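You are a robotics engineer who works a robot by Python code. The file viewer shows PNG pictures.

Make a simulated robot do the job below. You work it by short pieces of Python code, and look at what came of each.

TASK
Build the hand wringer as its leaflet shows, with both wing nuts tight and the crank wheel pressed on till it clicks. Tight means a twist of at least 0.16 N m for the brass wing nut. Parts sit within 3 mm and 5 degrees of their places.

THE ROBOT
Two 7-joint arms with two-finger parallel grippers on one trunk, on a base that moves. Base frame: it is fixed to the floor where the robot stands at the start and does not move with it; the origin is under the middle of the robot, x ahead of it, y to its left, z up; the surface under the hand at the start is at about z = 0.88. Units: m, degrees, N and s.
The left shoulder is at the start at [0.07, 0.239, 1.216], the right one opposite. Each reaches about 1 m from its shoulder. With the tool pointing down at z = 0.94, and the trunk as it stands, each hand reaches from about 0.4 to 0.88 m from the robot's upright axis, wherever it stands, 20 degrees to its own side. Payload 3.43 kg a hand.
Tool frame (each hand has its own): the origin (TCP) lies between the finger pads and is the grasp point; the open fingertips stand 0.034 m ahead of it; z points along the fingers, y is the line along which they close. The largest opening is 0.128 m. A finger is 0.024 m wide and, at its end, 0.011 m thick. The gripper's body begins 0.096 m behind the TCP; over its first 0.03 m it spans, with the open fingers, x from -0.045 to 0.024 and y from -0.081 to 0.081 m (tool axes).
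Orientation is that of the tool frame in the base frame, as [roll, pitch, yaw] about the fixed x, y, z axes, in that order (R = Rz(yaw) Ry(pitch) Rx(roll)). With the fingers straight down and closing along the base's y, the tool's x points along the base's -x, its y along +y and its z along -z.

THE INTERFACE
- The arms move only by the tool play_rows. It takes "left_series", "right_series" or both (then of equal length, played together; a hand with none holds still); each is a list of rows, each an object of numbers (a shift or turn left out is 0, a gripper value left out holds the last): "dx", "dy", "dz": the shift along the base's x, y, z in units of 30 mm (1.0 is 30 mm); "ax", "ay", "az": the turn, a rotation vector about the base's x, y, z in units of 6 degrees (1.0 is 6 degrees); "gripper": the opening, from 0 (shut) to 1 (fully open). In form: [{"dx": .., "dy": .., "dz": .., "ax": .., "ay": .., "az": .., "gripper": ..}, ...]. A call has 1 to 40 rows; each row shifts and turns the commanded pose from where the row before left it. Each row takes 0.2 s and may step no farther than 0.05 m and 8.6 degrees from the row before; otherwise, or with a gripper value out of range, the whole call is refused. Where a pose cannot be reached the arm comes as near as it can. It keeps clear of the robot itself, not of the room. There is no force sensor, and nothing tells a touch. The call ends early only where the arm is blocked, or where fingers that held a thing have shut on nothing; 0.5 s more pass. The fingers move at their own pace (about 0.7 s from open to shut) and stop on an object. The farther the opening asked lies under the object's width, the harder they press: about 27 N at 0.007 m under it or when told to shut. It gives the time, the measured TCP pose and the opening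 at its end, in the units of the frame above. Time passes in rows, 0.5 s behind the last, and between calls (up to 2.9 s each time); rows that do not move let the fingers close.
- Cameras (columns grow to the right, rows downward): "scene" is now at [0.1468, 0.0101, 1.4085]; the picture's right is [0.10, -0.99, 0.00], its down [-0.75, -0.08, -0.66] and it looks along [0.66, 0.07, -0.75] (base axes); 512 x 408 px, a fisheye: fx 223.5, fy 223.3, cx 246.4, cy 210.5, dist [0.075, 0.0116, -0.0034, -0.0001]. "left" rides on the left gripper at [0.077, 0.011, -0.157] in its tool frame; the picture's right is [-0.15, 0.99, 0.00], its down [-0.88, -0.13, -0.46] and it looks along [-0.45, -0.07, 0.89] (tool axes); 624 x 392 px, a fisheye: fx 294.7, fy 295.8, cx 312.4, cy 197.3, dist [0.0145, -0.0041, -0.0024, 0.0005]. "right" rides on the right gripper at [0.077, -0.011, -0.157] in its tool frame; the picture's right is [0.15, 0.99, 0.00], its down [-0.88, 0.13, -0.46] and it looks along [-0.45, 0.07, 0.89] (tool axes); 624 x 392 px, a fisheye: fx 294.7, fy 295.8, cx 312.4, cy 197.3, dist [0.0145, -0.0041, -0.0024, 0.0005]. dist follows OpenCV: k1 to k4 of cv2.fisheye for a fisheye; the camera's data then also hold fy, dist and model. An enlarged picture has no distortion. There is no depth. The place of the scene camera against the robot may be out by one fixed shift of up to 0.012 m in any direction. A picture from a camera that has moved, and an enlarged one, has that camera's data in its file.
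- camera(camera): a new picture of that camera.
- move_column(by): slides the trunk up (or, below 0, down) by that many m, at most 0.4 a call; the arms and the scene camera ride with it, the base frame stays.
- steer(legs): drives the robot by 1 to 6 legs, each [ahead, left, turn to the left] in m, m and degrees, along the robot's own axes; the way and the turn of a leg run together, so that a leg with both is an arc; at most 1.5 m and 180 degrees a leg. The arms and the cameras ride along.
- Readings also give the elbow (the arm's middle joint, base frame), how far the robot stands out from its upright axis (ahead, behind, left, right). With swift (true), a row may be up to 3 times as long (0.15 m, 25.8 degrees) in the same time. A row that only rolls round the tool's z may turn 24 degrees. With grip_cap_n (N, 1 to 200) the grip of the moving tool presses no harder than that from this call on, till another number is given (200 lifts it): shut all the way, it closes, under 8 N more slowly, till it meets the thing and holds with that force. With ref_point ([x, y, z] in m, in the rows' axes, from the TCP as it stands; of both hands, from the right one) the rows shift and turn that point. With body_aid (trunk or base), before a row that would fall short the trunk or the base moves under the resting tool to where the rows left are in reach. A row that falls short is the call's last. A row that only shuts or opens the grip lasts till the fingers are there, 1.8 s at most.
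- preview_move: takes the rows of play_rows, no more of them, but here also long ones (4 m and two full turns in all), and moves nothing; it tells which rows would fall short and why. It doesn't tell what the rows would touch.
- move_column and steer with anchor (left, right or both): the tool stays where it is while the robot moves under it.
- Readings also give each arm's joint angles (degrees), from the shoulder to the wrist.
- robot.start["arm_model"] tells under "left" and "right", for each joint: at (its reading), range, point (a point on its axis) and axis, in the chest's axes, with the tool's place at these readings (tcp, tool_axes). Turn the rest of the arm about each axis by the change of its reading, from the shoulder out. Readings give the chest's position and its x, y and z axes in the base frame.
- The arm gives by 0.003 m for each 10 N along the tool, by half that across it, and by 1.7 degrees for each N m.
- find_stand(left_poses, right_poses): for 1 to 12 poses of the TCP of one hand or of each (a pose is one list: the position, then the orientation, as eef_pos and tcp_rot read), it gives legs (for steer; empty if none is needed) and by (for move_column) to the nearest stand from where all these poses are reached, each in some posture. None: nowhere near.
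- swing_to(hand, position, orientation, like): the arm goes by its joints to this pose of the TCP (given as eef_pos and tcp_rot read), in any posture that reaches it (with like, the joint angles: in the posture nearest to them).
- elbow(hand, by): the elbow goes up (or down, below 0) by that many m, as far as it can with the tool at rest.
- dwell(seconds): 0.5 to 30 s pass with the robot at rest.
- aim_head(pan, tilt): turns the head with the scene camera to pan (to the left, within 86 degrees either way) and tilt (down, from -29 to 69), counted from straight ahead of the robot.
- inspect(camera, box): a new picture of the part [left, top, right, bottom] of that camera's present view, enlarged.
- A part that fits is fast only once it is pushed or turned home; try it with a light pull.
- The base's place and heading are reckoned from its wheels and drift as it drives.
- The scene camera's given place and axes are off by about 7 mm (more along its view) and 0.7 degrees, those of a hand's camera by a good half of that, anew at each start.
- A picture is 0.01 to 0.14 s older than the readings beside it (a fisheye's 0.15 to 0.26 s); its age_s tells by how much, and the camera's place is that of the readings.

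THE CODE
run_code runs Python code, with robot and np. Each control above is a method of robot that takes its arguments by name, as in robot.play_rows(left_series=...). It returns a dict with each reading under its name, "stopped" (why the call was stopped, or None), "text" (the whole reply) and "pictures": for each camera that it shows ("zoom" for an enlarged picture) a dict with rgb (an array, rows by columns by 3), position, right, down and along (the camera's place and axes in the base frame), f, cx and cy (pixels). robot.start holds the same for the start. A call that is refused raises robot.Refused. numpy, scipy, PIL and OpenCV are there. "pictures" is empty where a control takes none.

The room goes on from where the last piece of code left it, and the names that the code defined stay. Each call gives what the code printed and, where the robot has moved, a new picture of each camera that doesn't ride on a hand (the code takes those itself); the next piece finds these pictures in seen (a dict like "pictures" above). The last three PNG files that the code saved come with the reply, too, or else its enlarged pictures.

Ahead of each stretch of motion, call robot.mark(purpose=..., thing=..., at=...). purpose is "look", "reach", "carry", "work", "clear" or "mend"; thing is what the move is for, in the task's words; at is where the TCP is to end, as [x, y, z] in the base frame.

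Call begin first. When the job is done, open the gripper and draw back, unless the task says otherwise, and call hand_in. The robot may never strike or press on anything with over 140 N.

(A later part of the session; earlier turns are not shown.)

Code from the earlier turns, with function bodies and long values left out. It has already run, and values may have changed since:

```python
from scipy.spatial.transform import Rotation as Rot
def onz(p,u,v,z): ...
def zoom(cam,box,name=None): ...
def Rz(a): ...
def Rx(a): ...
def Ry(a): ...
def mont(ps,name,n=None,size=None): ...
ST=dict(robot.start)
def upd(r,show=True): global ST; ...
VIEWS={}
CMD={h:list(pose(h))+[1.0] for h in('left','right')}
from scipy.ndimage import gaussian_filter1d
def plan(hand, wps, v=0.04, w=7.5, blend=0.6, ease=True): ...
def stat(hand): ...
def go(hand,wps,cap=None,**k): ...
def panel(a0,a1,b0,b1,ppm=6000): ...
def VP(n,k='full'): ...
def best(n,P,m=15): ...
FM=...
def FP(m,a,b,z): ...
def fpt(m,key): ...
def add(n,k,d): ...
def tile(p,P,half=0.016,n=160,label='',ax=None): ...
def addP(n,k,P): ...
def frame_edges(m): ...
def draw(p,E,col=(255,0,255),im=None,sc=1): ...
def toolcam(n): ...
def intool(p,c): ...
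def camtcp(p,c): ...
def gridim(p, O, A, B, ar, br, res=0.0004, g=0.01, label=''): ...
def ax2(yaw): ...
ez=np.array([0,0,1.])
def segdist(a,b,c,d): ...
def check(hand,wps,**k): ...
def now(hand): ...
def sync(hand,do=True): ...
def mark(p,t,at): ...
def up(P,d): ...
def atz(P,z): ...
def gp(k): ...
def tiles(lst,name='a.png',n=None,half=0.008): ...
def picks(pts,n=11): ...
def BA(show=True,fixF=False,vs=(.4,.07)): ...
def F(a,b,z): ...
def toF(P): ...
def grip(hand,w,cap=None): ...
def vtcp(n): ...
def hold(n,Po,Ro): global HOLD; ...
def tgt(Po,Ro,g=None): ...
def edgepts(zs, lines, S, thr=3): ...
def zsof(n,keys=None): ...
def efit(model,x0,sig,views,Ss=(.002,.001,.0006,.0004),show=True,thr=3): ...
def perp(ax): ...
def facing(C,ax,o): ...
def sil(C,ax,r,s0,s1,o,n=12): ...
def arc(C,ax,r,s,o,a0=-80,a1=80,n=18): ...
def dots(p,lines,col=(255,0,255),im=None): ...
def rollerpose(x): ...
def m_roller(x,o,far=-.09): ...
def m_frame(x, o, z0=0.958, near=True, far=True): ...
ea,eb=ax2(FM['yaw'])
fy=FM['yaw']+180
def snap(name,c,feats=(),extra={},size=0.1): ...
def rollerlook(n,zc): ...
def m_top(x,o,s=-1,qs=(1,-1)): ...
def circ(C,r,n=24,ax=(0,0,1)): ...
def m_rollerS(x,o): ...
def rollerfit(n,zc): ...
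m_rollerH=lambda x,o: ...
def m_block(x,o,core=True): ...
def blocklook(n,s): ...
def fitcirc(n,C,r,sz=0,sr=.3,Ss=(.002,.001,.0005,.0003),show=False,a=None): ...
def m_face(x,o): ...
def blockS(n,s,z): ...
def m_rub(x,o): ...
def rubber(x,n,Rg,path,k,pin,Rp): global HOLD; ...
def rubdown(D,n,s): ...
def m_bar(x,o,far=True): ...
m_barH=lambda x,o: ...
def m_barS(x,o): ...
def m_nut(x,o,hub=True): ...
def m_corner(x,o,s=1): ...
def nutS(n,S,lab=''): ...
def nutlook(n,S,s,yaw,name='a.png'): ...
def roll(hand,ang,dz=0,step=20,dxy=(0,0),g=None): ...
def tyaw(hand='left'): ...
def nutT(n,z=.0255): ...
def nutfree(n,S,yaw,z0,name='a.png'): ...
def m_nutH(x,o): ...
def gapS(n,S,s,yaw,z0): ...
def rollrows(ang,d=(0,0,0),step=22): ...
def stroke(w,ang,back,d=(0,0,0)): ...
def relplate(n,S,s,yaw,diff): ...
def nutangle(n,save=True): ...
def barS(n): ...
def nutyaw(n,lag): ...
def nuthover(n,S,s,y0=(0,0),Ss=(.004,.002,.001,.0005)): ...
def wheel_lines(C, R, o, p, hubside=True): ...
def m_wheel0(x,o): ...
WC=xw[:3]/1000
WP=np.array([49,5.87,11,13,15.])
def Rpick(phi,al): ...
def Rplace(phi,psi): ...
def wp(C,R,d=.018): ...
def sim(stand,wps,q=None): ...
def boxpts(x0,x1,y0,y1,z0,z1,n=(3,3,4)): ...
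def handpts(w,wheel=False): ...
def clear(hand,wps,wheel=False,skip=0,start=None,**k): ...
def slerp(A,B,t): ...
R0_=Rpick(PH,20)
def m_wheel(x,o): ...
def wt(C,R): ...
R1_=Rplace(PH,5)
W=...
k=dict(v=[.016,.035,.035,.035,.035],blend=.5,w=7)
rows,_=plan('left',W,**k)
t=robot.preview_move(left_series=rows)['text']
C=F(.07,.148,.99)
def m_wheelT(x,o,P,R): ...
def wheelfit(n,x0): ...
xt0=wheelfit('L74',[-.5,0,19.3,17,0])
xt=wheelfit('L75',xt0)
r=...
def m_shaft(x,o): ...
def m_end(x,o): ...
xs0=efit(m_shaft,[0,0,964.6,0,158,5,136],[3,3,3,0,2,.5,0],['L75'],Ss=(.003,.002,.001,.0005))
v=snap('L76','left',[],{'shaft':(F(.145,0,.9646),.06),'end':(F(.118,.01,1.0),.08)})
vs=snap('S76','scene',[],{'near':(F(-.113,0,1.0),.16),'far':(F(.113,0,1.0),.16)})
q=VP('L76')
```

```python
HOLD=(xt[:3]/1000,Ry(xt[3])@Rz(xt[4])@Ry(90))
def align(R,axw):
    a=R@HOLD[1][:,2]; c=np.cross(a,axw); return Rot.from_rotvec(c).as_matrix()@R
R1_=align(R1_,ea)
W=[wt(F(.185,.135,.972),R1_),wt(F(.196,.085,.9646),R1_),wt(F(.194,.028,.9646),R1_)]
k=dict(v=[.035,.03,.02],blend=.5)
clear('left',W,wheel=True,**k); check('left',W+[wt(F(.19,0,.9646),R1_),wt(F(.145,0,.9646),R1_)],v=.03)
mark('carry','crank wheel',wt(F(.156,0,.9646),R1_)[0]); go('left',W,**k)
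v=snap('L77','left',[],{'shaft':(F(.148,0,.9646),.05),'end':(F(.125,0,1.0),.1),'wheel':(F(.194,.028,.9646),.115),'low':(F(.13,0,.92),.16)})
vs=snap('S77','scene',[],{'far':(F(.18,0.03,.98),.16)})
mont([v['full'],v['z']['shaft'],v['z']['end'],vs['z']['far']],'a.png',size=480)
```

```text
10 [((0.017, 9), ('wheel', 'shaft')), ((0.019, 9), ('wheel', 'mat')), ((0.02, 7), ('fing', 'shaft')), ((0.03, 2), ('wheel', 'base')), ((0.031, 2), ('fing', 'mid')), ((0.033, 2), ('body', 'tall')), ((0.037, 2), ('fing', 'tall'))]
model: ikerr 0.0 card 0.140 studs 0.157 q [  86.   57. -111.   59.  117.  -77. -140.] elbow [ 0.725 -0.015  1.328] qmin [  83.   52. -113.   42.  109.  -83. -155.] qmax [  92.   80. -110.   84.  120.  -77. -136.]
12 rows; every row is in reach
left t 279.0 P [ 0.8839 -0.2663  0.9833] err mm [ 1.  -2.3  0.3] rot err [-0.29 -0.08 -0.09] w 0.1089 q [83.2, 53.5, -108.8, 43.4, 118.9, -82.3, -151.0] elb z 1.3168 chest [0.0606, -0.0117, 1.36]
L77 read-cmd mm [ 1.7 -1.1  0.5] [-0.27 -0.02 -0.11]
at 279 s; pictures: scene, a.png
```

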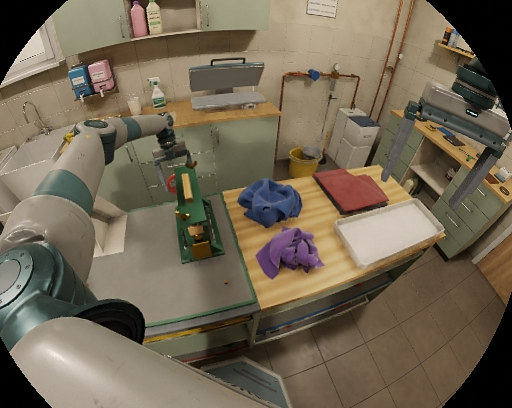

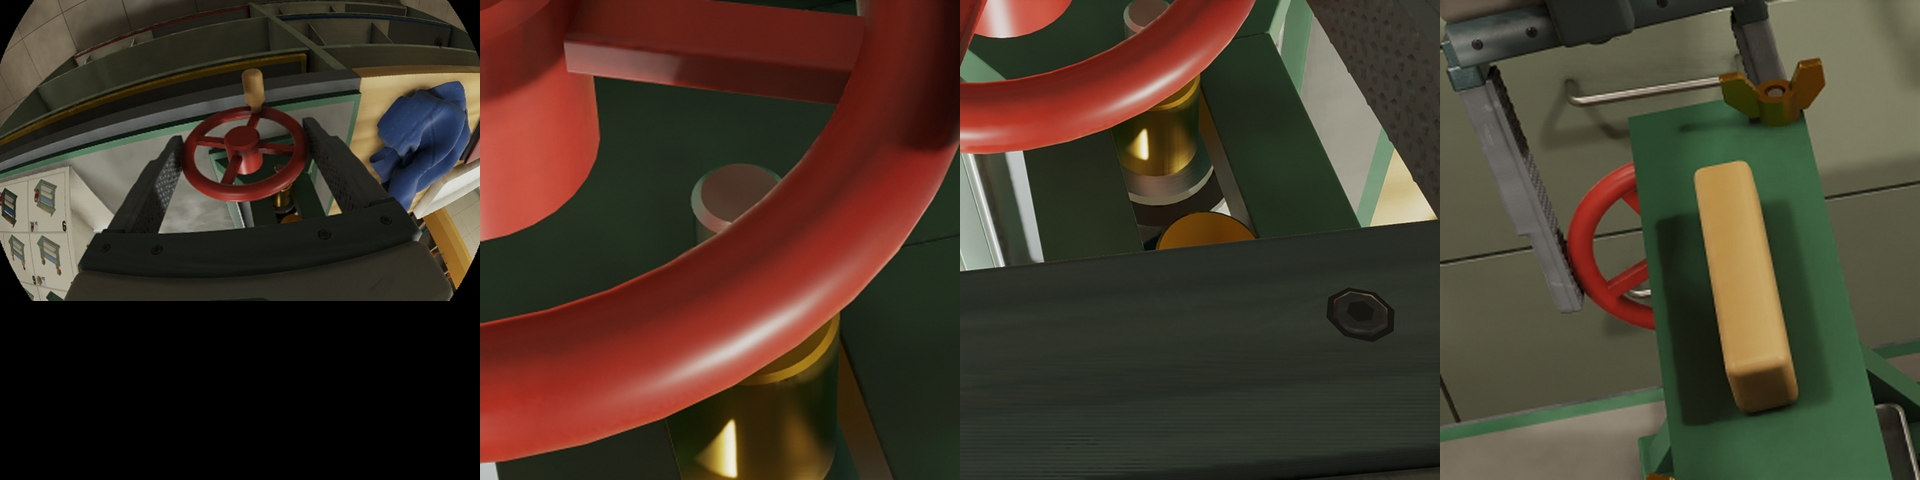

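```python
z=VP('L77','shaft'); P0=onz(z,(740-480)*1.3,196*1.3,.9646); print(toF(P0))
def m_tip(x,o):
    C=F(x[0]/1000,x[1]/1000,x[2]/1000); t=np.radians(np.linspace(-40,150,22))[:,None]
    return [C+.00485*(-np.cos(t)*ez+np.sin(t)*eb)]
xtip=efit(m_tip,toF(P0)*1000,[2,2,0],['L77'],Ss=(.0006,.0003))
def m_plateF(x,o):
    C=F(*(np.array(x[:3])/1000));R=Rz(fy+x[3])@Rx(1.5); P=lambda a,b,z=0:C+R@np.array([a,b,z])/1000
    return [np.linspace(P(-130,-36.1),P(80,-36.1),44),np.linspace(P(-100,36.1),P(125,36.1),44),np.linspace(P(-134.8,-34),P(-134.8,0),20),np.linspace(P(134.8,-34),P(134.8,34),20)]
xp0=efit(m_plateF,[-.2,.4,1088,.08],[2,2,0,.5],['S60'],Ss=(.002,.001,.0007))
vs=snap('S77','scene',[],{'near':(F(-.08,0,1.09),.14),'rim':(F(.19,0.05,.98),.1)})
xp=efit(m_plateF,[0,-2,1088,.08],[4,4,0,.5],['S77'],Ss=(.005,.003,.002,.001,.0007))
def m_rimS(x,o,n0=-9,n1=10):
    L=wheel_lines(F(*(x[:3]/1000)),np.c_[eb,ez,ea],o,WP); I=np.arange(n0,n1); return [L[0][I],L[1][I]]
xr=efit(m_rimS,[194+xp[0]-xp0[0],28+xp[1]-xp0[1],964.6],[0,3,3],['S77'],Ss=(.004,.002,.001,.0007))
mont([dots(z,m_tip(xtip,0)),dots(VP('S77','far'),m_rimS(xr,VP('S77')['position'])+m_plateF(xp,0))],'a.png',size=480)
xt=wheelfit('L77',xt)
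```

```text
[ 0.1547 -0.0035  0.9646]
fit [155.28  -3.56 964.6 ] sd [0.14 0.11 0.  ] n 22 inl 1.0
fit [  -0.16    0.39 1088.      0.05] sd [0.08 0.04 0.   0.03] n 126 inl 0.86
fit [  -1.41   -1.11 1088.     -0.09] sd [0.11 0.04 0.   0.03] n 123 inl 0.8
fit [192.75  30.3  966.66] sd [0.   0.09 0.21] n 33 inl 0.55
fit [-0.48 -0.06 19.53 17.09 -0.24] sd [0.1  0.05 0.19 0.12 0.12] n 172 inl 0.78
at 279 s; pictures: a.png
```

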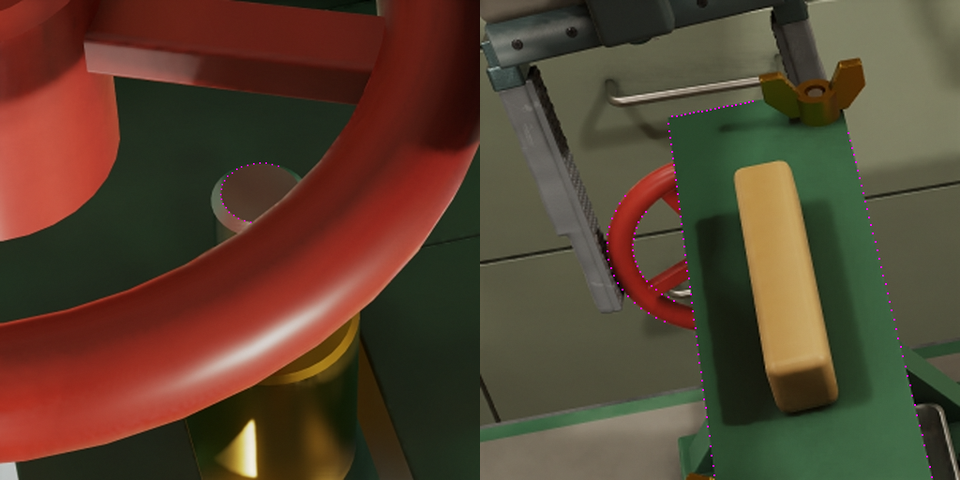

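```python
W=[wt(F(.190,-.0036,.9646),R1_),wt(F(.1795,-.0036,.9646),R1_)]
go('left',W,v=[.012,.006],blend=.3)
def wheellook(n):
    C=CMD['left'][0]+CMD['left'][1]@HOLD[0]; print('cmd centre',toF(C)*1000)
    v=snap('L%d'%n,'left',[],{'shaft':(F(.14,-.003,.9646),.055),'end':(F(.125,0,1.0),.1),'wheel':(C,.115),'low':(F(.15,0,.91),.16)})
    vs=snap('S%d'%n,'scene',[],{'far':(F(.13,0.0,1.05),.12),'rim':(F(.17,0.05,.97),.1),'near':(F(-.08,0,1.09),.14)})
wheellook(78)
def shv(n): return gridim(VP(n,'shaft'),F(0,0,.9646),eb,ea,(.02,-.028),(.17,.11),res=.000125,g=.005,label=n)
def endv(n): return gridim(VP(n,'end'),F(.1243,0,0),eb,ez,(.04,-.045),(1.025,.965),res=.0002,g=.005,label=n)
mont([shv('L77'),shv('L78'),endv('L77'),endv('L78')],'a.png')
def rimv(n,m):
    P,R=vtcp(m); return gridim(VP(n,'rim'),P+R@HOLD[0],eb,ez,(.085,.025),(.04,-.045),res=.0002,g=.005,label=n)
mont([rimv('S77','L77'),rimv('S78','L78')],'b.png')
xp=efit(m_plateF,xp,[4,4,0,.5],['S78'],Ss=(.002,.001,.0007))
```

```text
left t 280.8 P [ 0.8612 -0.2896  0.9844] err mm [0.9 0.8 1.4] rot err [-0.29 -0.08 -0.09] w 0.1089 q [83.5, 52.9, -107.8, 47.8, 117.7, -81.0, -146.1] elb z 1.3195 chest [0.0606, -0.0117, 1.36]
cmd centre [179.5  -3.6 964.6]
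L78 read-cmd mm [-0.2 -0.3 -0.5] [-0.37  0.02 -0.02]
fit [  -1.48   -1.62 1088.     -0.1 ] sd [0.1  0.04 0.   0.03] n 119 inl 0.84
at 281 s; pictures: scene, a.png, b.png
```

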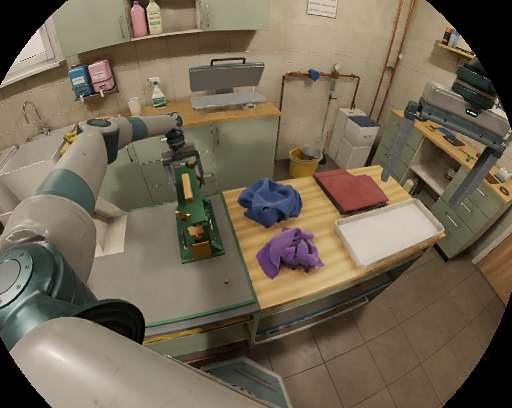

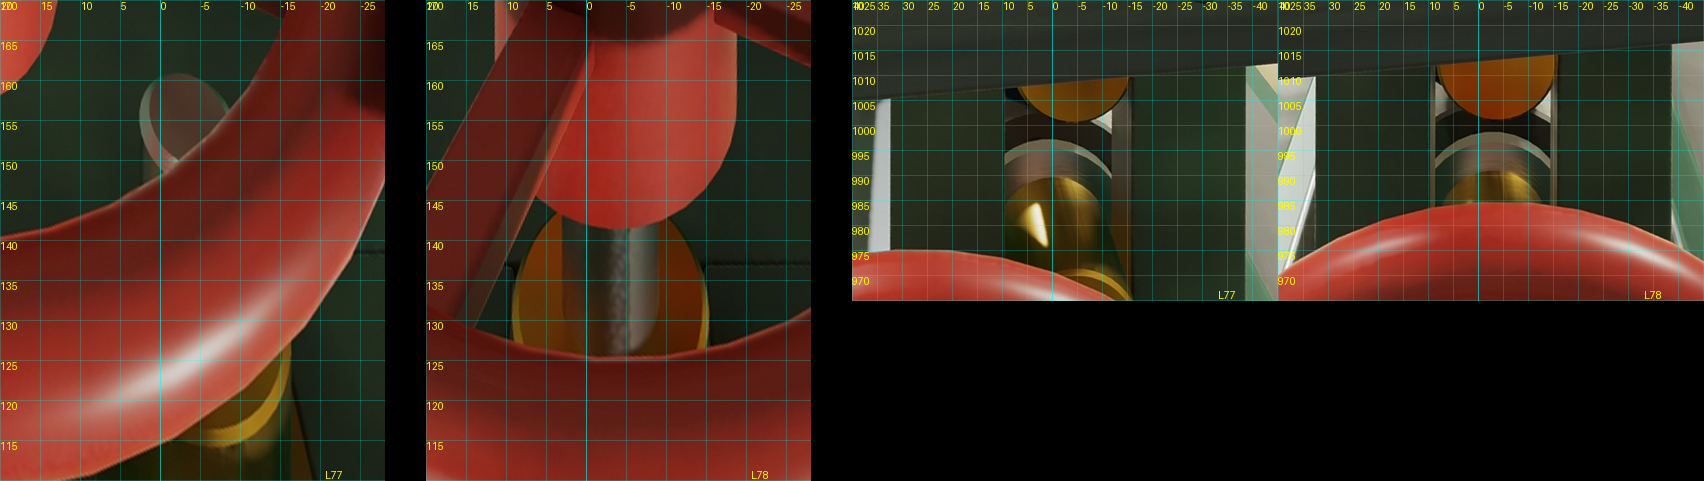

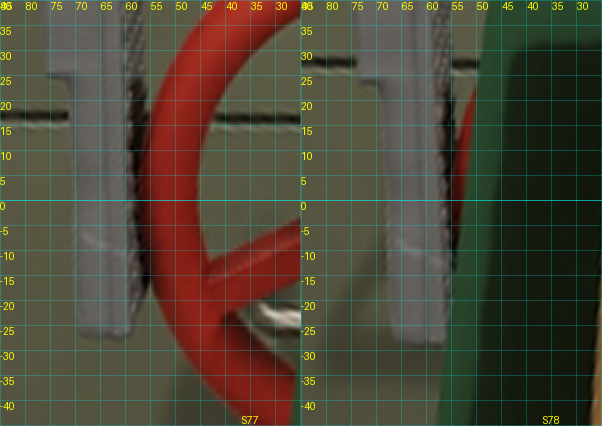

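```python
bw,zw=-.0029,.9653
go('left',[wt(F(.178,bw,zw),R1_),wt(F(.169,bw,zw),R1_)],v=.003,blend=.15)
wheellook(79); xt1=wheelfit('L79',xt)
mont([shv('L79'),endv('L79'),rimv('S79','L79')],'a.png')
```

```text
left t 282.5 P [ 0.8491 -0.287   0.9849] err mm [-1.3 -0.1  1.2] rot err [-0.2  -0.11 -0.02] w 0.1089 q [85.1, 54.5, -110.4, 52.5, 118.4, -79.0, -143.9] elb z 1.3281 chest [0.0601, -0.0126, 1.3612]
cmd centre [169.   -2.9 965.3]
L79 read-cmd mm [ 0.8  0.6 -0.6] [-0.28 -0.06  0.05]
fit [-0.53 -0.06 19.63 17.09 -0.25] sd [0.11 0.05 0.2  0.11 0.12] n 171 inl 0.75
at 283 s; pictures: scene, a.png
```

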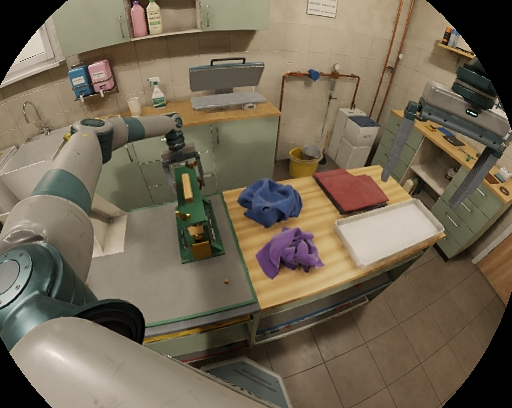

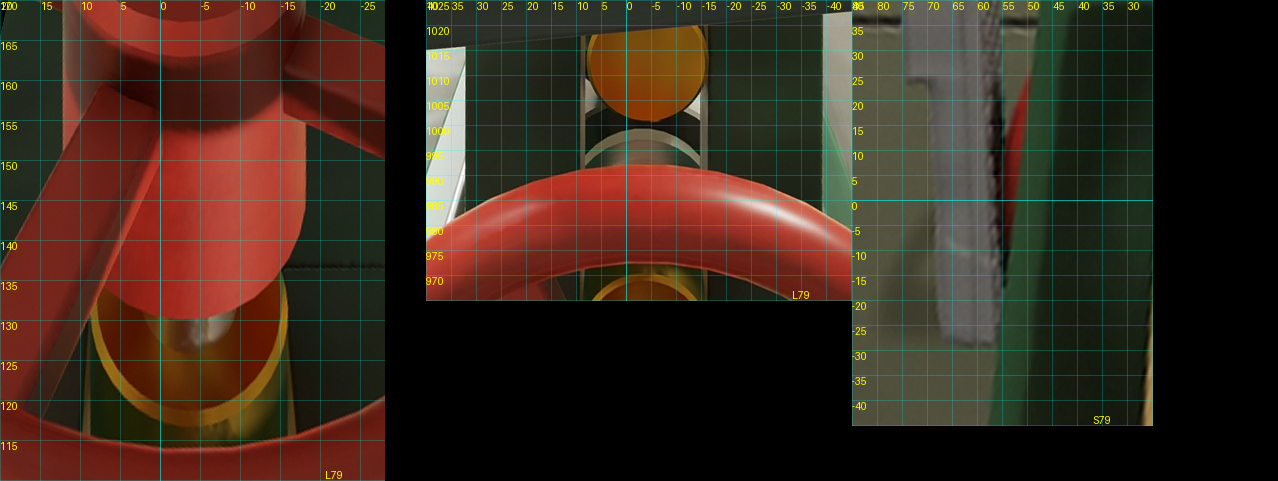

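```python
bw=-.0033
mark('work','crank wheel',wt(F(.1525,bw,zw),R1_)[0])
go('left',[wt(F(.1515,bw,zw),R1_)],v=.004)
wheellook(80); xt1=wheelfit('L80',xt)
def m_blue(x,o):
    C=F(x[0]/1000,x[1]/1000,1.0126); t=np.radians(np.linspace(-100,100,30))[:,None]; return [C+.0117*(-np.cos(t)*ez+np.sin(t)*eb)]
def bluea(n,a0): return efit(m_blue,[a0,-4,0],[4,2,0],[n],Ss=(.002,.001,.0005))
bluea('L79',124.3)
mont([shv('L80'),endv('L80'),rimv('S80','L80')],'a.png')
```

```text
left t 284.2 P [ 0.8365 -0.2828  0.983 ] err mm [ 3.1 -0.3 -0.7] rot err [-0.05  0.05 -0.05] w 0.1089 q [85.8, 56.5, -110.5, 58.2, 117.1, -77.7, -140.4] elb z 1.3316 chest [0.0629, -0.0135, 1.3596]
cmd centre [151.5  -3.3 965.3]
L80 read-cmd mm [ 4.3 -0.4 -1.9] [-0.05  0.06 -0.12]
fit [-0.46 -0.03 19.47 17.44 -0.19] sd [0.1  0.05 0.19 0.12 0.12] n 171 inl 0.72
fit [124.43  -3.97   0.  ] sd [0.22 0.11 0.  ] n 25 inl 0.64
at 284 s; pictures: scene, a.png
```

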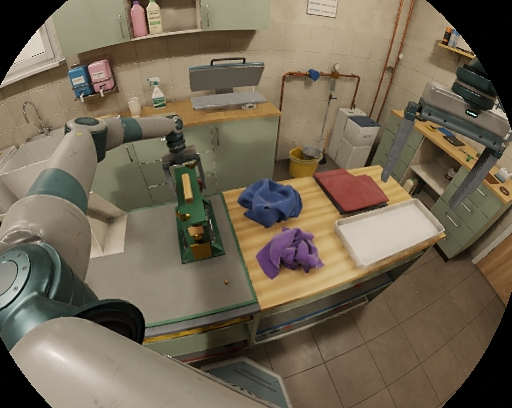

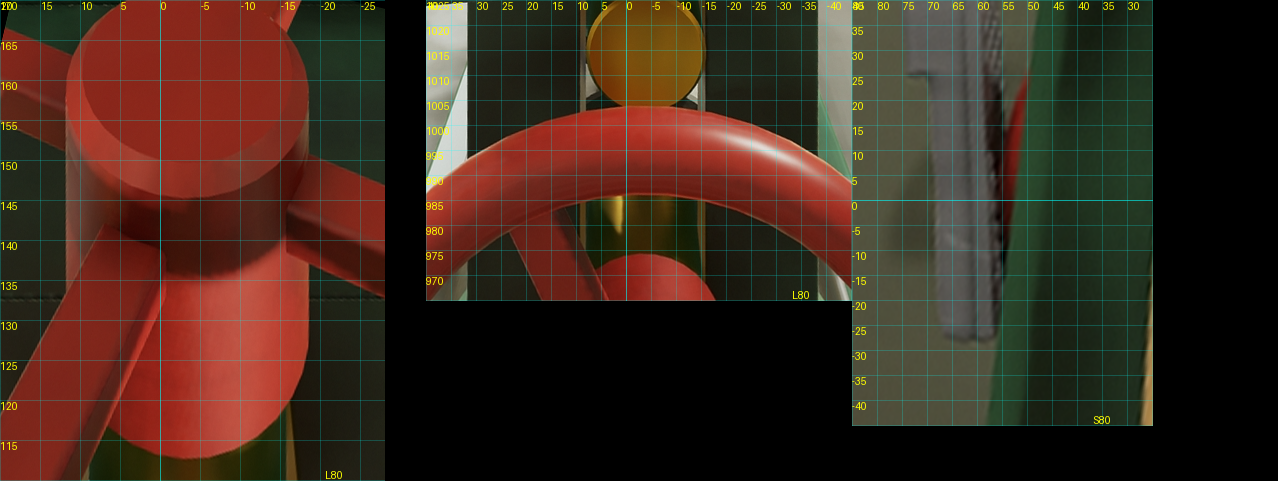

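```python
def wheelrel(n):
    nm='L%d'%n; P,R=vtcp(nm); x=efit(lambda x,o:m_wheelT(x,o,P,R),xt,[3,2,3,3,2],[nm],Ss=(.003,.002,.001,.0005),show=False); C=toF(P+R@x[:3]/1000)
    z=C[2]-.01215; q=VP(nm,'shaft')
    im=np.array(gridim(q,F(0,C[1],z),eb,ea,(-.018,-.025),(.112,.134),res=.0001,g=0)).astype(float).mean((1,2)); j=np.argmin(gaussian_filter1d(im,2)-gaussian_filter1d(im,12)); al=112+j*.1
    print(n,'in tool',x.round(2),'line',round(al,1),'hub mouth at a =',round(C[0]*1000-20-al+124.8,2))
for n in(78,79,80): wheelrel(n)
go('left',[wt(F(.147,bw,zw),R1_)],v=.003)
wheellook(81); wheelrel(81)
xp=efit(m_plateF,xp,[4,4,0,.5],['S81'],Ss=(.002,.001,.0007))
mont([shv('L81'),endv('L81'),rimv('S81','L81')],'a.png')
```

```text
78 in tool [-0.55 -0.07 19.65 17.1  -0.23] line 122.2 hub mouth at a = 162.04
79 in tool [-0.53 -0.06 19.63 17.09 -0.25] line 123.6 hub mouth at a = 150.16
80 in tool [-0.46 -0.03 19.47 17.44 -0.19] line 121.0 hub mouth at a = 135.37
left t 285.1 P [ 0.8352 -0.2829  0.9819] err mm [ 6.1 -1.6 -1.8] rot err [-0.29 -0.4  -0.12] w 0.1089 q [86.2, 57.1, -110.5, 59.7, 116.4, -77.0, -139.4] elb z 1.3315 chest [0.0637, -0.0127, 1.3603]
cmd centre [147.   -3.3 965.3]
L81 read-cmd mm [ 8.5 -1.1 -1.6] [-0.18 -0.5   0.02]
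81 in tool [-0.46 -0.05 19.56 17.08 -0.23] line 134.0 hub mouth at a = 117.84
fit [  -1.4    -1.07 1088.     -0.09] sd [0.1  0.04 0.   0.03] n 126 inl 0.82
at 285 s; pictures: scene, a.png
```

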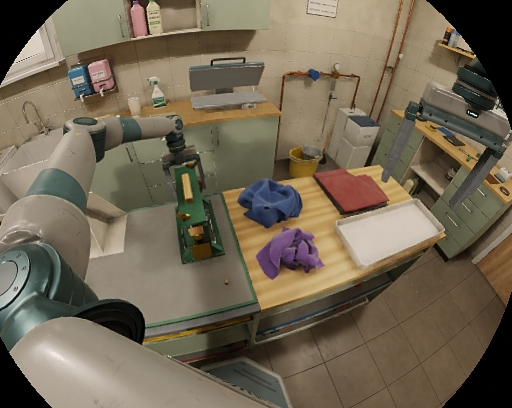

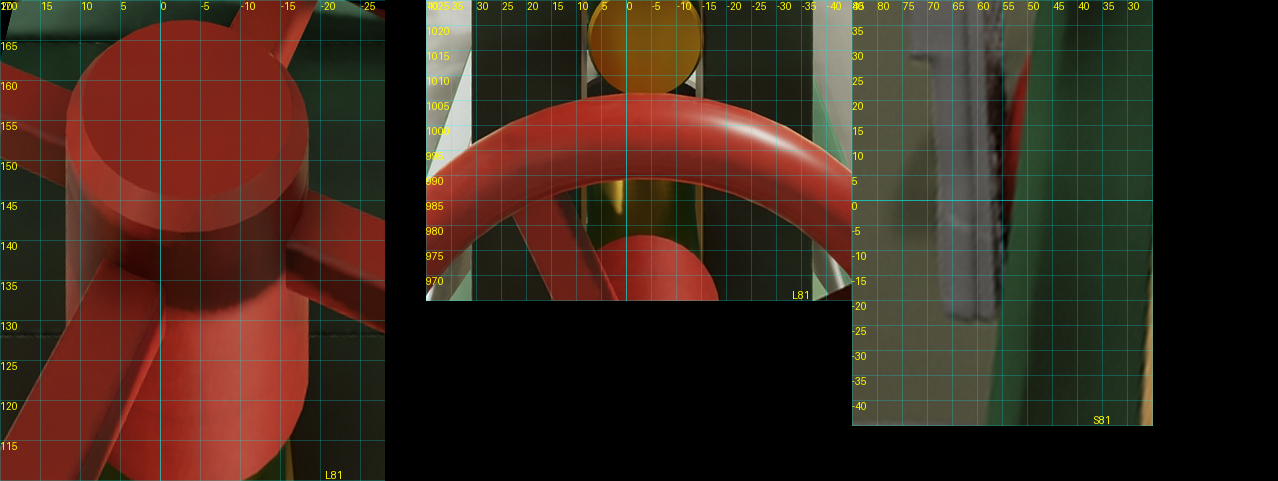

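```python
def wheelrel(n):
    nm='L%d'%n; P,R=vtcp(nm); x=efit(lambda x,o:m_wheelT(x,o,P,R),xt,[3,2,3,3,2],[nm],Ss=(.003,.002,.001,.0005),show=False); C=toF(P+R@x[:3]/1000)
    z=C[2]-.01215; q=VP(nm,'shaft')
    im=np.array(gridim(q,F(C[0],C[1],z),eb,ea,(-.018,-.025),(-.042,-.027),res=.0001,g=0)).astype(float).mean((1,2)); j=10+np.argmin((gaussian_filter1d(im,2)-gaussian_filter1d(im,12))[10:-10]); al=-42+j*.1
    print(n,'in tool',x.round(2),'hub mouth at a =',round(-20-al+124.8,2)); return -20-al+124.8
wheelrel(80); a0=wheelrel(81)
mark('work','crank wheel',wt(F(.156,bw,zw),R1_)[0])
go('left',[wt(F(.158,bw,zw-.0005),R1_)],v=.004)
wheellook(82); a1=wheelrel(82)
mont([shv('L82'),endv('L82'),rimv('S82','L82')],'a.png')
```

```text
80 in tool [-0.46 -0.03 19.47 17.44 -0.19] hub mouth at a = 135.4
81 in tool [-0.46 -0.05 19.56 17.08 -0.23] hub mouth at a = 135.5
left t 286.6 P [ 0.8406 -0.2848  0.9841] err mm [ 0.9 -0.5  0.9] rot err [ 0.25  0.37 -0.11] w 0.1089 q [85.0, 55.3, -109.8, 55.2, 117.6, -79.0, -141.9] elb z 1.3277 chest [0.0605, -0.0132, 1.3605]
cmd centre [158.   -3.3 964.8]
L82 read-cmd mm [ 1.3 -1.  -0.6] [ 0.25  0.48 -0.11]
82 in tool [-0.28 -0.04 19.46 18.18  0.03] hub mouth at a = 138.1
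at 287 s; pictures: scene, a.png
```

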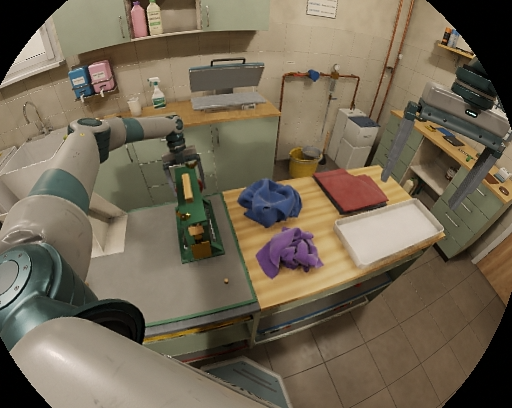

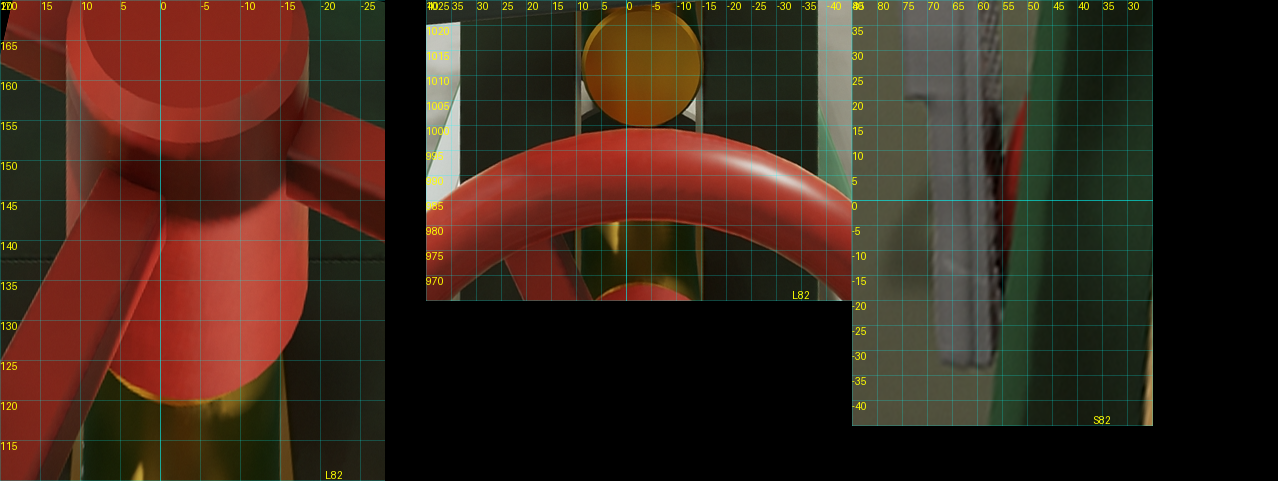

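```python
for n in(79,80,81,82): efit(m_plateF,xp,[4,4,0,.5],['S%d'%n],Ss=(.004,.002,.001,.0007))
def toolv(n):
    q=intool(VIEWS['L%d'%n]['z']['wheel'],'left'); A=HOLD[1][:,2]; return gridim(q,HOLD[0],[0,1,0],A,(-.03,.03),(-.01,-.075),res=.00015,g=.005,label=str(n))
mont([toolv(n).point(lambda v:int(255*(v/255)**.6)) for n in(79,80,81,82)],'a.png')
mont([gridim(VP('S%d'%n,'rim'),F(.125,0,0),eb,ez,(.09,.03),(1.04,.93),res=.00025,g=.01,label=str(n)).point(lambda v:int(255*(v/255)**.6)) for n in(79,80,81,82)],'b.png')
```

```text
fit [  -0.78   -1.24 1088.     -0.07] sd [0.13 0.04 0.   0.03] n 122 inl 0.75
fit [  -1.44   -1.18 1088.     -0.1 ] sd [0.1  0.04 0.   0.03] n 125 inl 0.78
fit [  -1.4    -1.07 1088.     -0.09] sd [0.1  0.04 0.   0.03] n 126 inl 0.83
fit [  -1.01   -1.49 1088.     -0.15] sd [0.11 0.04 0.   0.03] n 127 inl 0.61
at 287 s; pictures: a.png, b.png
```

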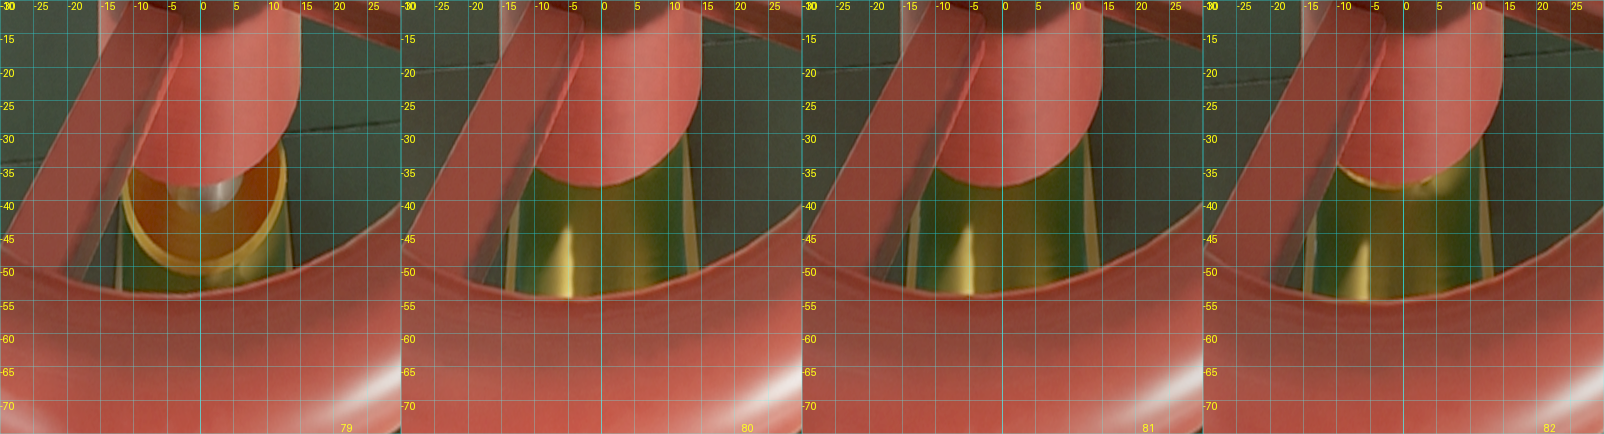

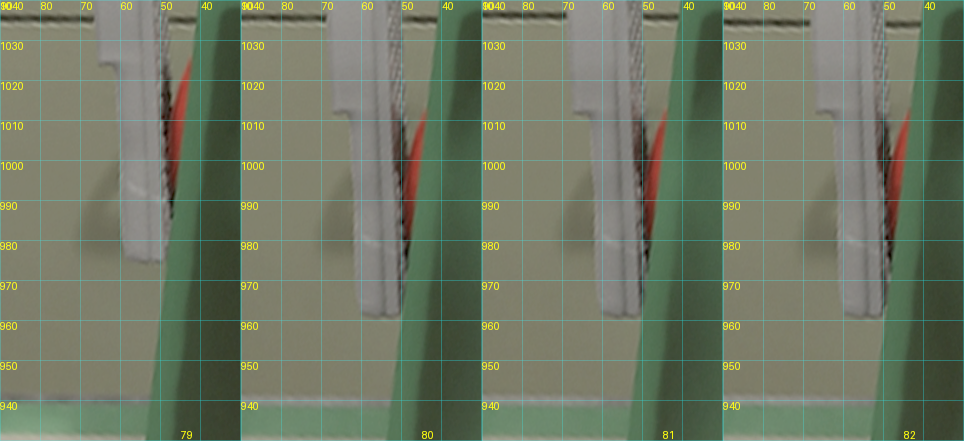

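```python
go('left',[wt(F(.161,bw,zw),R1_)],v=.003)
wheellook(83); a2=wheelrel(83)
g_=lambda im:im.point(lambda v:int(255*(v/255)**.6))
def fing(n): return g_(gridim(VP('S%d'%n,'rim'),F(.125,0,0),eb,ez,(.09,.03),(1.04,.93),res=.00025,g=.01,label=str(n)))
mont([g_(toolv(82)),g_(toolv(83)),fing(82),fing(83)],'a.png')
```

```text
left t 287.6 P [ 0.8425 -0.285   0.9836] err mm [-0.1  0.1 -0.1] rot err [ 0.07  0.43 -0.05] w 0.1089 q [84.9, 55.2, -109.6, 54.7, 117.6, -79.0, -142.3] elb z 1.3247 chest [0.06, -0.0131, 1.3604]
cmd centre [161.   -3.3 965.3]
L83 read-cmd mm [ 0.7 -0.2 -0.8] [ 0.06  0.39 -0.15]
83 in tool [-0.31 -0.05 19.54 18.07 -0.01] hub mouth at a = 141.9
at 288 s; pictures: scene, a.png
```

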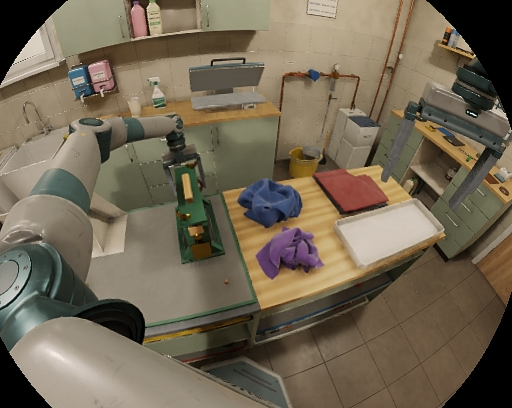

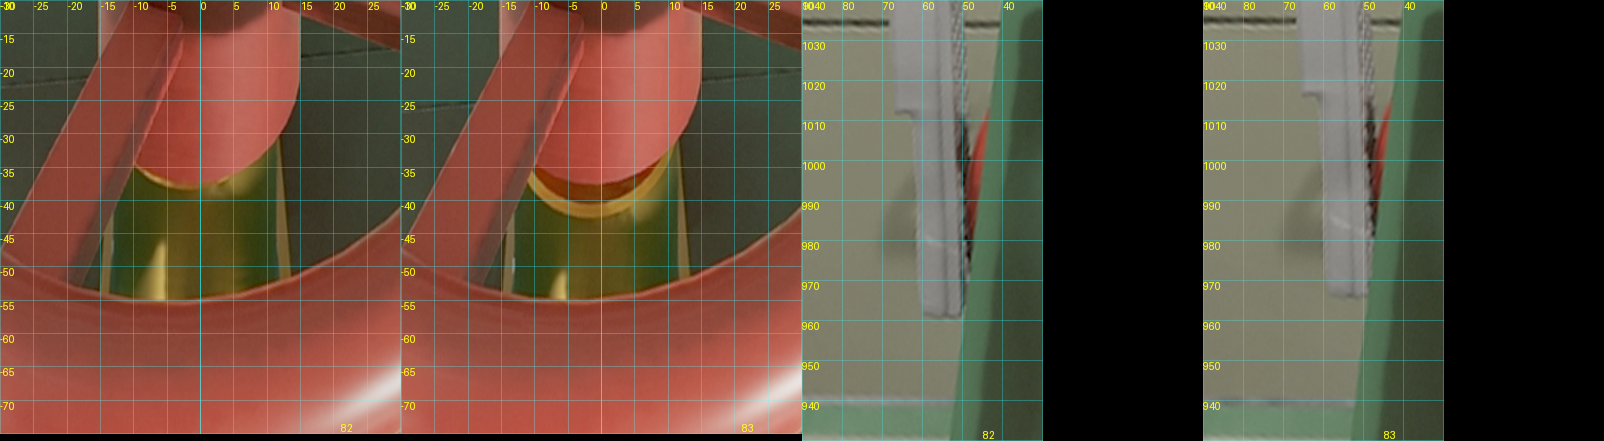

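```python
xt=wheelfit('L83',xt); HOLD=(xt[:3]/1000,Ry(xt[3])@Rz(xt[4])@Ry(90))
R2_=slerp(R1_,align(R1_,ea),.6); print(np.degrees(Rot.from_matrix(R2_@R1_.T).as_rotvec()))
zw=.9651
mark('mend','crank wheel',wt(F(.171,bw,zw),R2_)[0]); go('left',[wt(F(.171,bw,zw),R2_)],v=.006)
mark('work','crank wheel',wt(F(.153,bw,zw),R2_)[0]); go('left',[wt(F(.156,bw,zw),R2_),wt(F(.144,bw,zw),R2_)],v=[.006,.003],blend=.3)
wheellook(84); a2=wheelrel(84); efit(m_plateF,xp,[4,4,0,.5],['S84'],Ss=(.004,.002,.001,.0007))
mont([g_(toolv(81)),g_(toolv(84)),fing(81),fing(84)],'a.png')
```

```text
fit [-0.31 -0.05 19.54 18.07 -0.01] sd [0.1  0.05 0.2  0.12 0.12] n 175 inl 0.73
[0.1359 0.4808 0.0702]
left t 288.7 P [ 0.8503 -0.288   0.9845] err mm [-1.9 -0.2  1. ] rot err [ 0.09  0.11 -0.25] w 0.1089 q [84.2, 53.6, -109.0, 50.4, 118.2, -80.6, -144.6] elb z 1.3242 chest [0.0602, -0.0131, 1.3604]
left t 290.9 P [ 0.8339 -0.2812  0.9844] err mm [ 7.7 -0.8  0.9] rot err [-0.31 -0.81  0.08] w 0.1091 q [85.5, 57.6, -108.9, 60.6, 115.4, -77.3, -138.5] elb z 1.3315 chest [0.0631, -0.0127, 1.361]
cmd centre [144.   -3.3 965.1]
L84 read-cmd mm [ 8.9 -0.5  0.7] [-0.39 -0.78  0.11]
84 in tool [ 1.33 -0.05 19.13 16.95  0.04] hub mouth at a = 135.9
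fit [  -1.88   -1.56 1088.     -0.11] sd [0.11 0.04 0.   0.03] n 127 inl 0.79
at 291 s; pictures: scene, a.png
```

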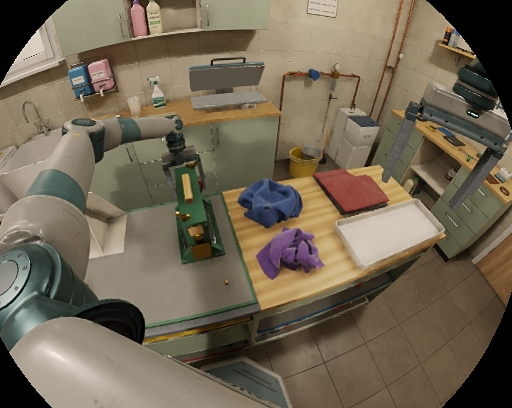

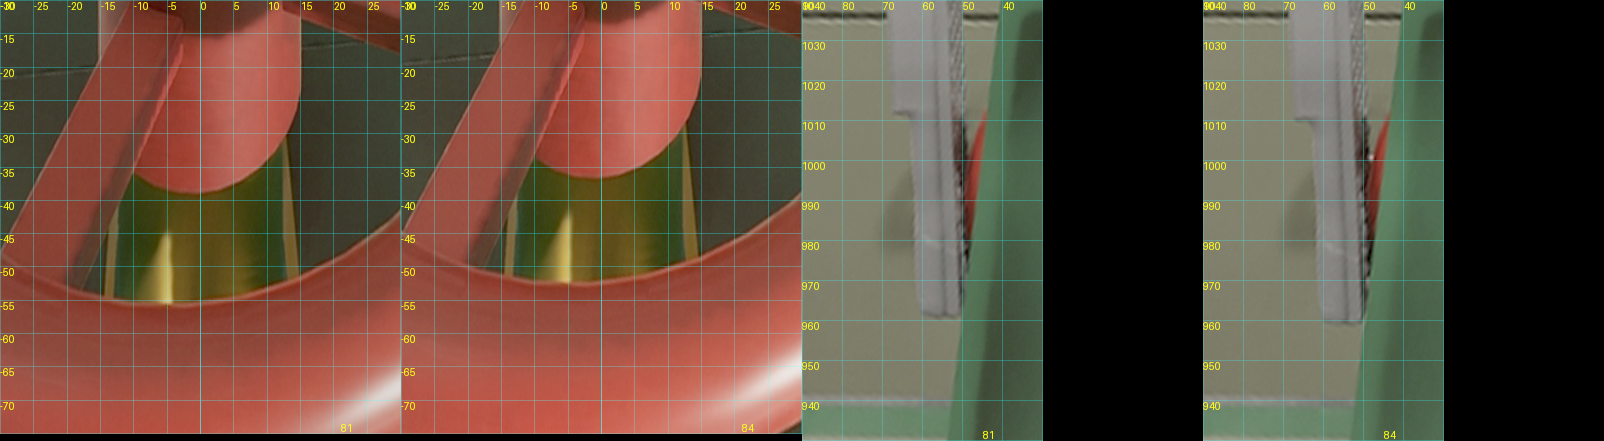

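```python
xt=wheelfit('L84',xt); HOLD=(xt[:3]/1000,Ry(xt[3])@Rz(xt[4])@Ry(90))
mark('work','crank wheel',wt(F(.159,bw,zw),R2_)[0])
P=CMD['left'][0].copy(); a_now=toF(P+R2_@HOLD[0])[0]; print(a_now)
go('left',[(P+(.1535-a_now)*ea,)],v=.004)
wheellook(85); wheelrel(85)
grip('left',.095,cap=3)
wheellook(86); wheelrel(86)
go('left',[(P+(.160-a_now)*ea,)],v=.002)
wheellook(87); wheelrel(87)
mont([g_(toolv(85)),g_(toolv(86)),g_(toolv(87)),fing(85),fing(87)],'a.png')
```

```text
fit [ 1.32 -0.05 19.13 16.96  0.04] sd [0.1  0.05 0.19 0.13 0.12] n 169 inl 0.71
0.14567773520011806
left t 291.8 P [ 0.8341 -0.2813  0.9844] err mm [0.4 1.3 0.9] rot err [-0.13  0.07  0.01] w 0.1091 q [84.7, 56.6, -108.5, 58.0, 116.3, -78.5, -140.1] elb z 1.324 chest [0.0604, -0.0124, 1.3598]
cmd centre [153.5     -3.3067 964.9854]
L85 read-cmd mm [ 0.3 -0.4 -0.9] [-0.16  0.01  0.12]
85 in tool [ 2.16 -0.03 18.96 17.58  0.07] hub mouth at a = 135.4
left t 292.3 P [ 0.8342 -0.2813  0.9844] err mm [0.5 1.3 0.9] rot err [-0.04  0.36  0.01] w 0.1097 q [84.6, 56.5, -108.4, 57.6, 116.5, -78.8, -140.4] elb z 1.3274 chest [0.0602, -0.0125, 1.3599]
cmd centre [153.5     -3.3067 964.9854]
L86 read-cmd mm [ 0.6  0.1 -0.9] [-0.04  0.19  0.1 ]
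86 in tool [ 2.15 -0.01 18.95 17.99  0.08] hub mouth at a = 135.1
left t 293.6 P [ 0.8374 -0.2833  0.9853] err mm [-2.6  1.   1.8] rot err [ 0.02  0.24 -0.02] w 0.1096 q [84.2, 55.6, -108.1, 55.3, 116.8, -79.6, -141.6] elb z 1.3252 chest [0.0595, -0.0122, 1.3599]
cmd centre [160.      -3.3067 964.9854]
L87 read-cmd mm [-0.7  0.3 -0.7] [0.05 0.28 0.08]
87 in tool [-2.08 -0.02 20.43 18.18  0.13] hub mouth at a = 135.1
at 294 s; pictures: scene
```

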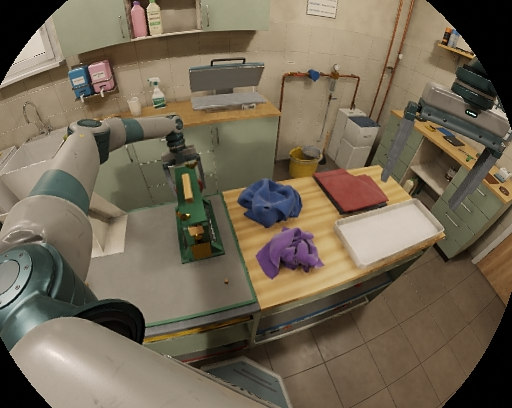

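```python
P=CMD['left'][0].copy()
W=[(P-.055*R2_[:,2],),(F(.187,.02,1.095),),(F(.175,.145,1.10),),(F(.02,.15,1.10),)]
k=dict(v=[.02,.03,.04,.04],blend=.5)
clear('left',W,start=[P,R2_,1.],**k); check('left',W+[(F(-.11,.19,1.22),)],v=.04)
mark('clear','crank wheel',F(-.11,.19,1.22)); grip('left',.128,cap=200)
wheellook(88); wheelrel(88)
go('left',W,**k)
v=snap('L89','left',[],{'hub':(F(.138,-.003,.9646),.06),'wheel':(F(.155,0,.9646),.14),'far':(F(.115,0,1.05),.09),'mid':(F(.02,0,.98),.2)})
mont([v['full'],v['z']['hub'],v['z']['wheel']],'a.png',size=600)
```

```text
14 [((0.018, 0), ('body', 'nutF')), ((0.018, 0), ('body', 'tall')), ((0.019, 8), ('fing', 'tall')), ((0.022, 0), ('fing', 'mid')), ((0.029, 6), ('fing', 'nutF')), ((0.032, 0), ('fing', 'base')), ((0.049, 13), ('fing', 'card'))]
model: ikerr 0.0 card 0.184 studs 0.179 q [ 111.  101.  -93.  125.  117. -108. -104.] elbow [0.652 0.292 1.34 ] qmin [  85.   55. -109.   52.  107. -108. -145.] qmax [ 111.  101.  -93.  125.  117.  -81. -104.]
17 rows; every row is in reach
left t 294.4 P [ 0.8382 -0.2848  0.983 ] err mm [-1.8 -0.5 -0.5] rot err [-0.28 -0.09  0.04] w 0.1278 q [84.3, 55.7, -108.1, 55.7, 116.6, -79.1, -141.4] elb z 1.3218 chest [0.0601, -0.0119, 1.3607]
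cmd centre [160.      -3.3067 964.9854]
L88 read-cmd mm [-1.3 -1.7 -1.2] [-0.26  0.03  0.07]
88 in tool [-0.04 -1.91 19.79 17.66  0.55] hub mouth at a = 136.4
left t 297.6 P [ 0.7405 -0.0989  1.103 ] err mm [-1.6  0.1  3. ] rot err [-0.25 -0.31  0.01] w 0.1278 q [104.1, 89.2, -108.9, 103.0, 106.5, -89.9, -122.5] elb z 1.3592 chest [0.0592, -0.0111, 1.3582]
L89 read-cmd mm [-0.4 -0.6  1.6] [-0.16 -0.29  0.04]
not in view hub
not in view wheel
Traceback (most recent call last):
  File "code115", line 10, in <module>
    mont([v['full'],v['z']['hub'],v['z']['wheel']],'a.png',size=600)
                    ~~~~~~^^^^^^^
KeyError: 'hub'
at 298 s; pictures: scene, 820_zoom.png, 823_zoom.png, 824_zoom.png
```

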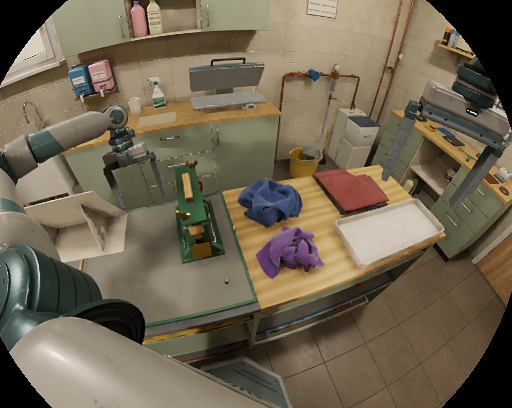

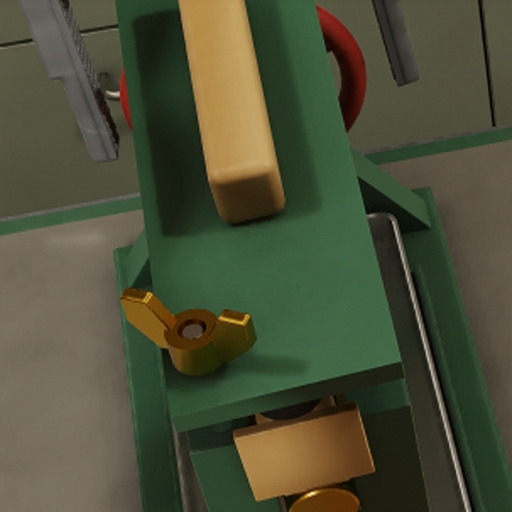

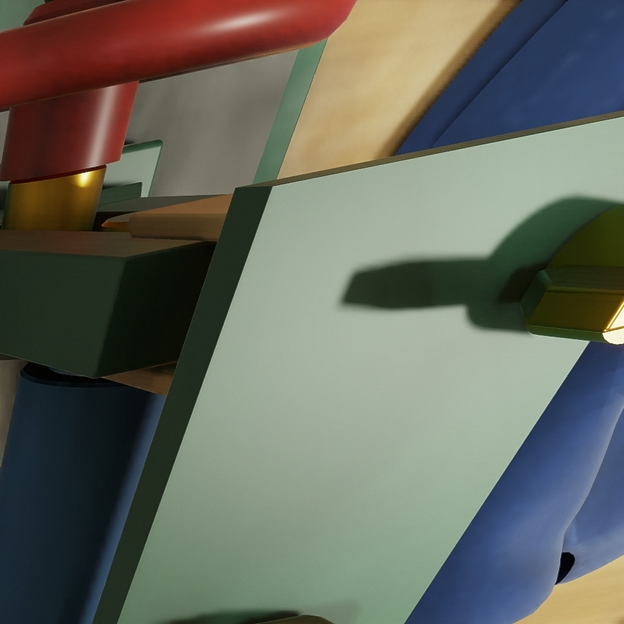

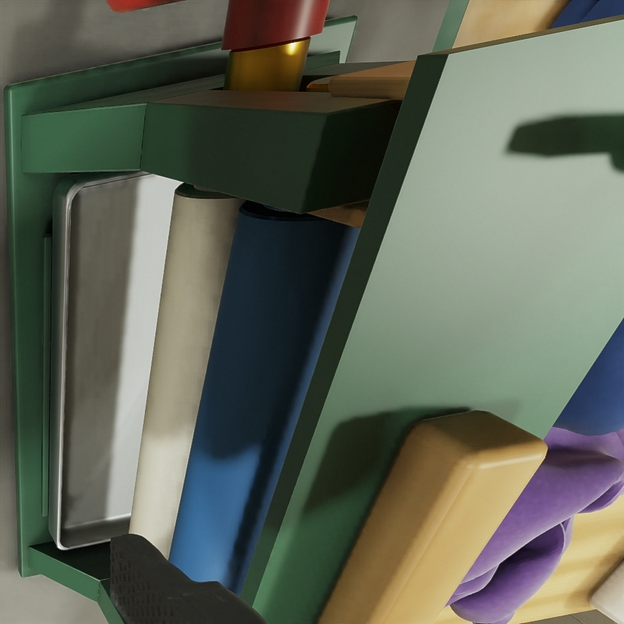

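```python
q=VP('L89','far'); d=q['position']-F(.135,0,.9646); d-=ea*(d@ea); d/=np.linalg.norm(d)
i1=gridim(q,F(0,-.003,.9646),np.cross(ea,d),ea,(-.02,.02),(.155,.12),res=.0001,g=.005)
zn=zoom('left',[560,0,624,70]); 
mark('clear','crank wheel',F(-.11,.19,1.22)); go('left',[(F(-.11,.19,1.22),)],v=.04)
vs=snap('S90','scene',[],{'all':(F(0,0,1.0),.42),'near':(F(-.113,0,1.05),.13),'far':(F(.113,0,1.07),.12),'mid':(F(0,0,1.1),.11)})
efit(m_barS,[-1,-1.3,1088,0,0,1.5,134.8],[.5,2,2,1,2,3,0],['S90'],Ss=(.003,.002,.001,.0007))
mont([i1,zn],'a.png',size=400); mont([vs['z'][k_] for k_ in('all','near','far')],'b.png')
```

```text
left t 299.4 P [ 0.6289 -0.0238  1.2219] err mm [1.  1.3 1.9] rot err [-0.34 -0.28  0.04] w 0.1278 q [114.8, 101.5, -94.1, 125.9, 117.2, -108.9, -103.3] elb z 1.3341 chest [0.0593, -0.0095, 1.3564]
fit [  -1.06   -1.52 1087.47   -0.07    0.19    1.92  134.8 ] sd [0.37 0.04 0.34 0.03 0.05 0.24 0.  ] n 117 inl 0.89
at 299 s; pictures: scene, a.png, b.png
```

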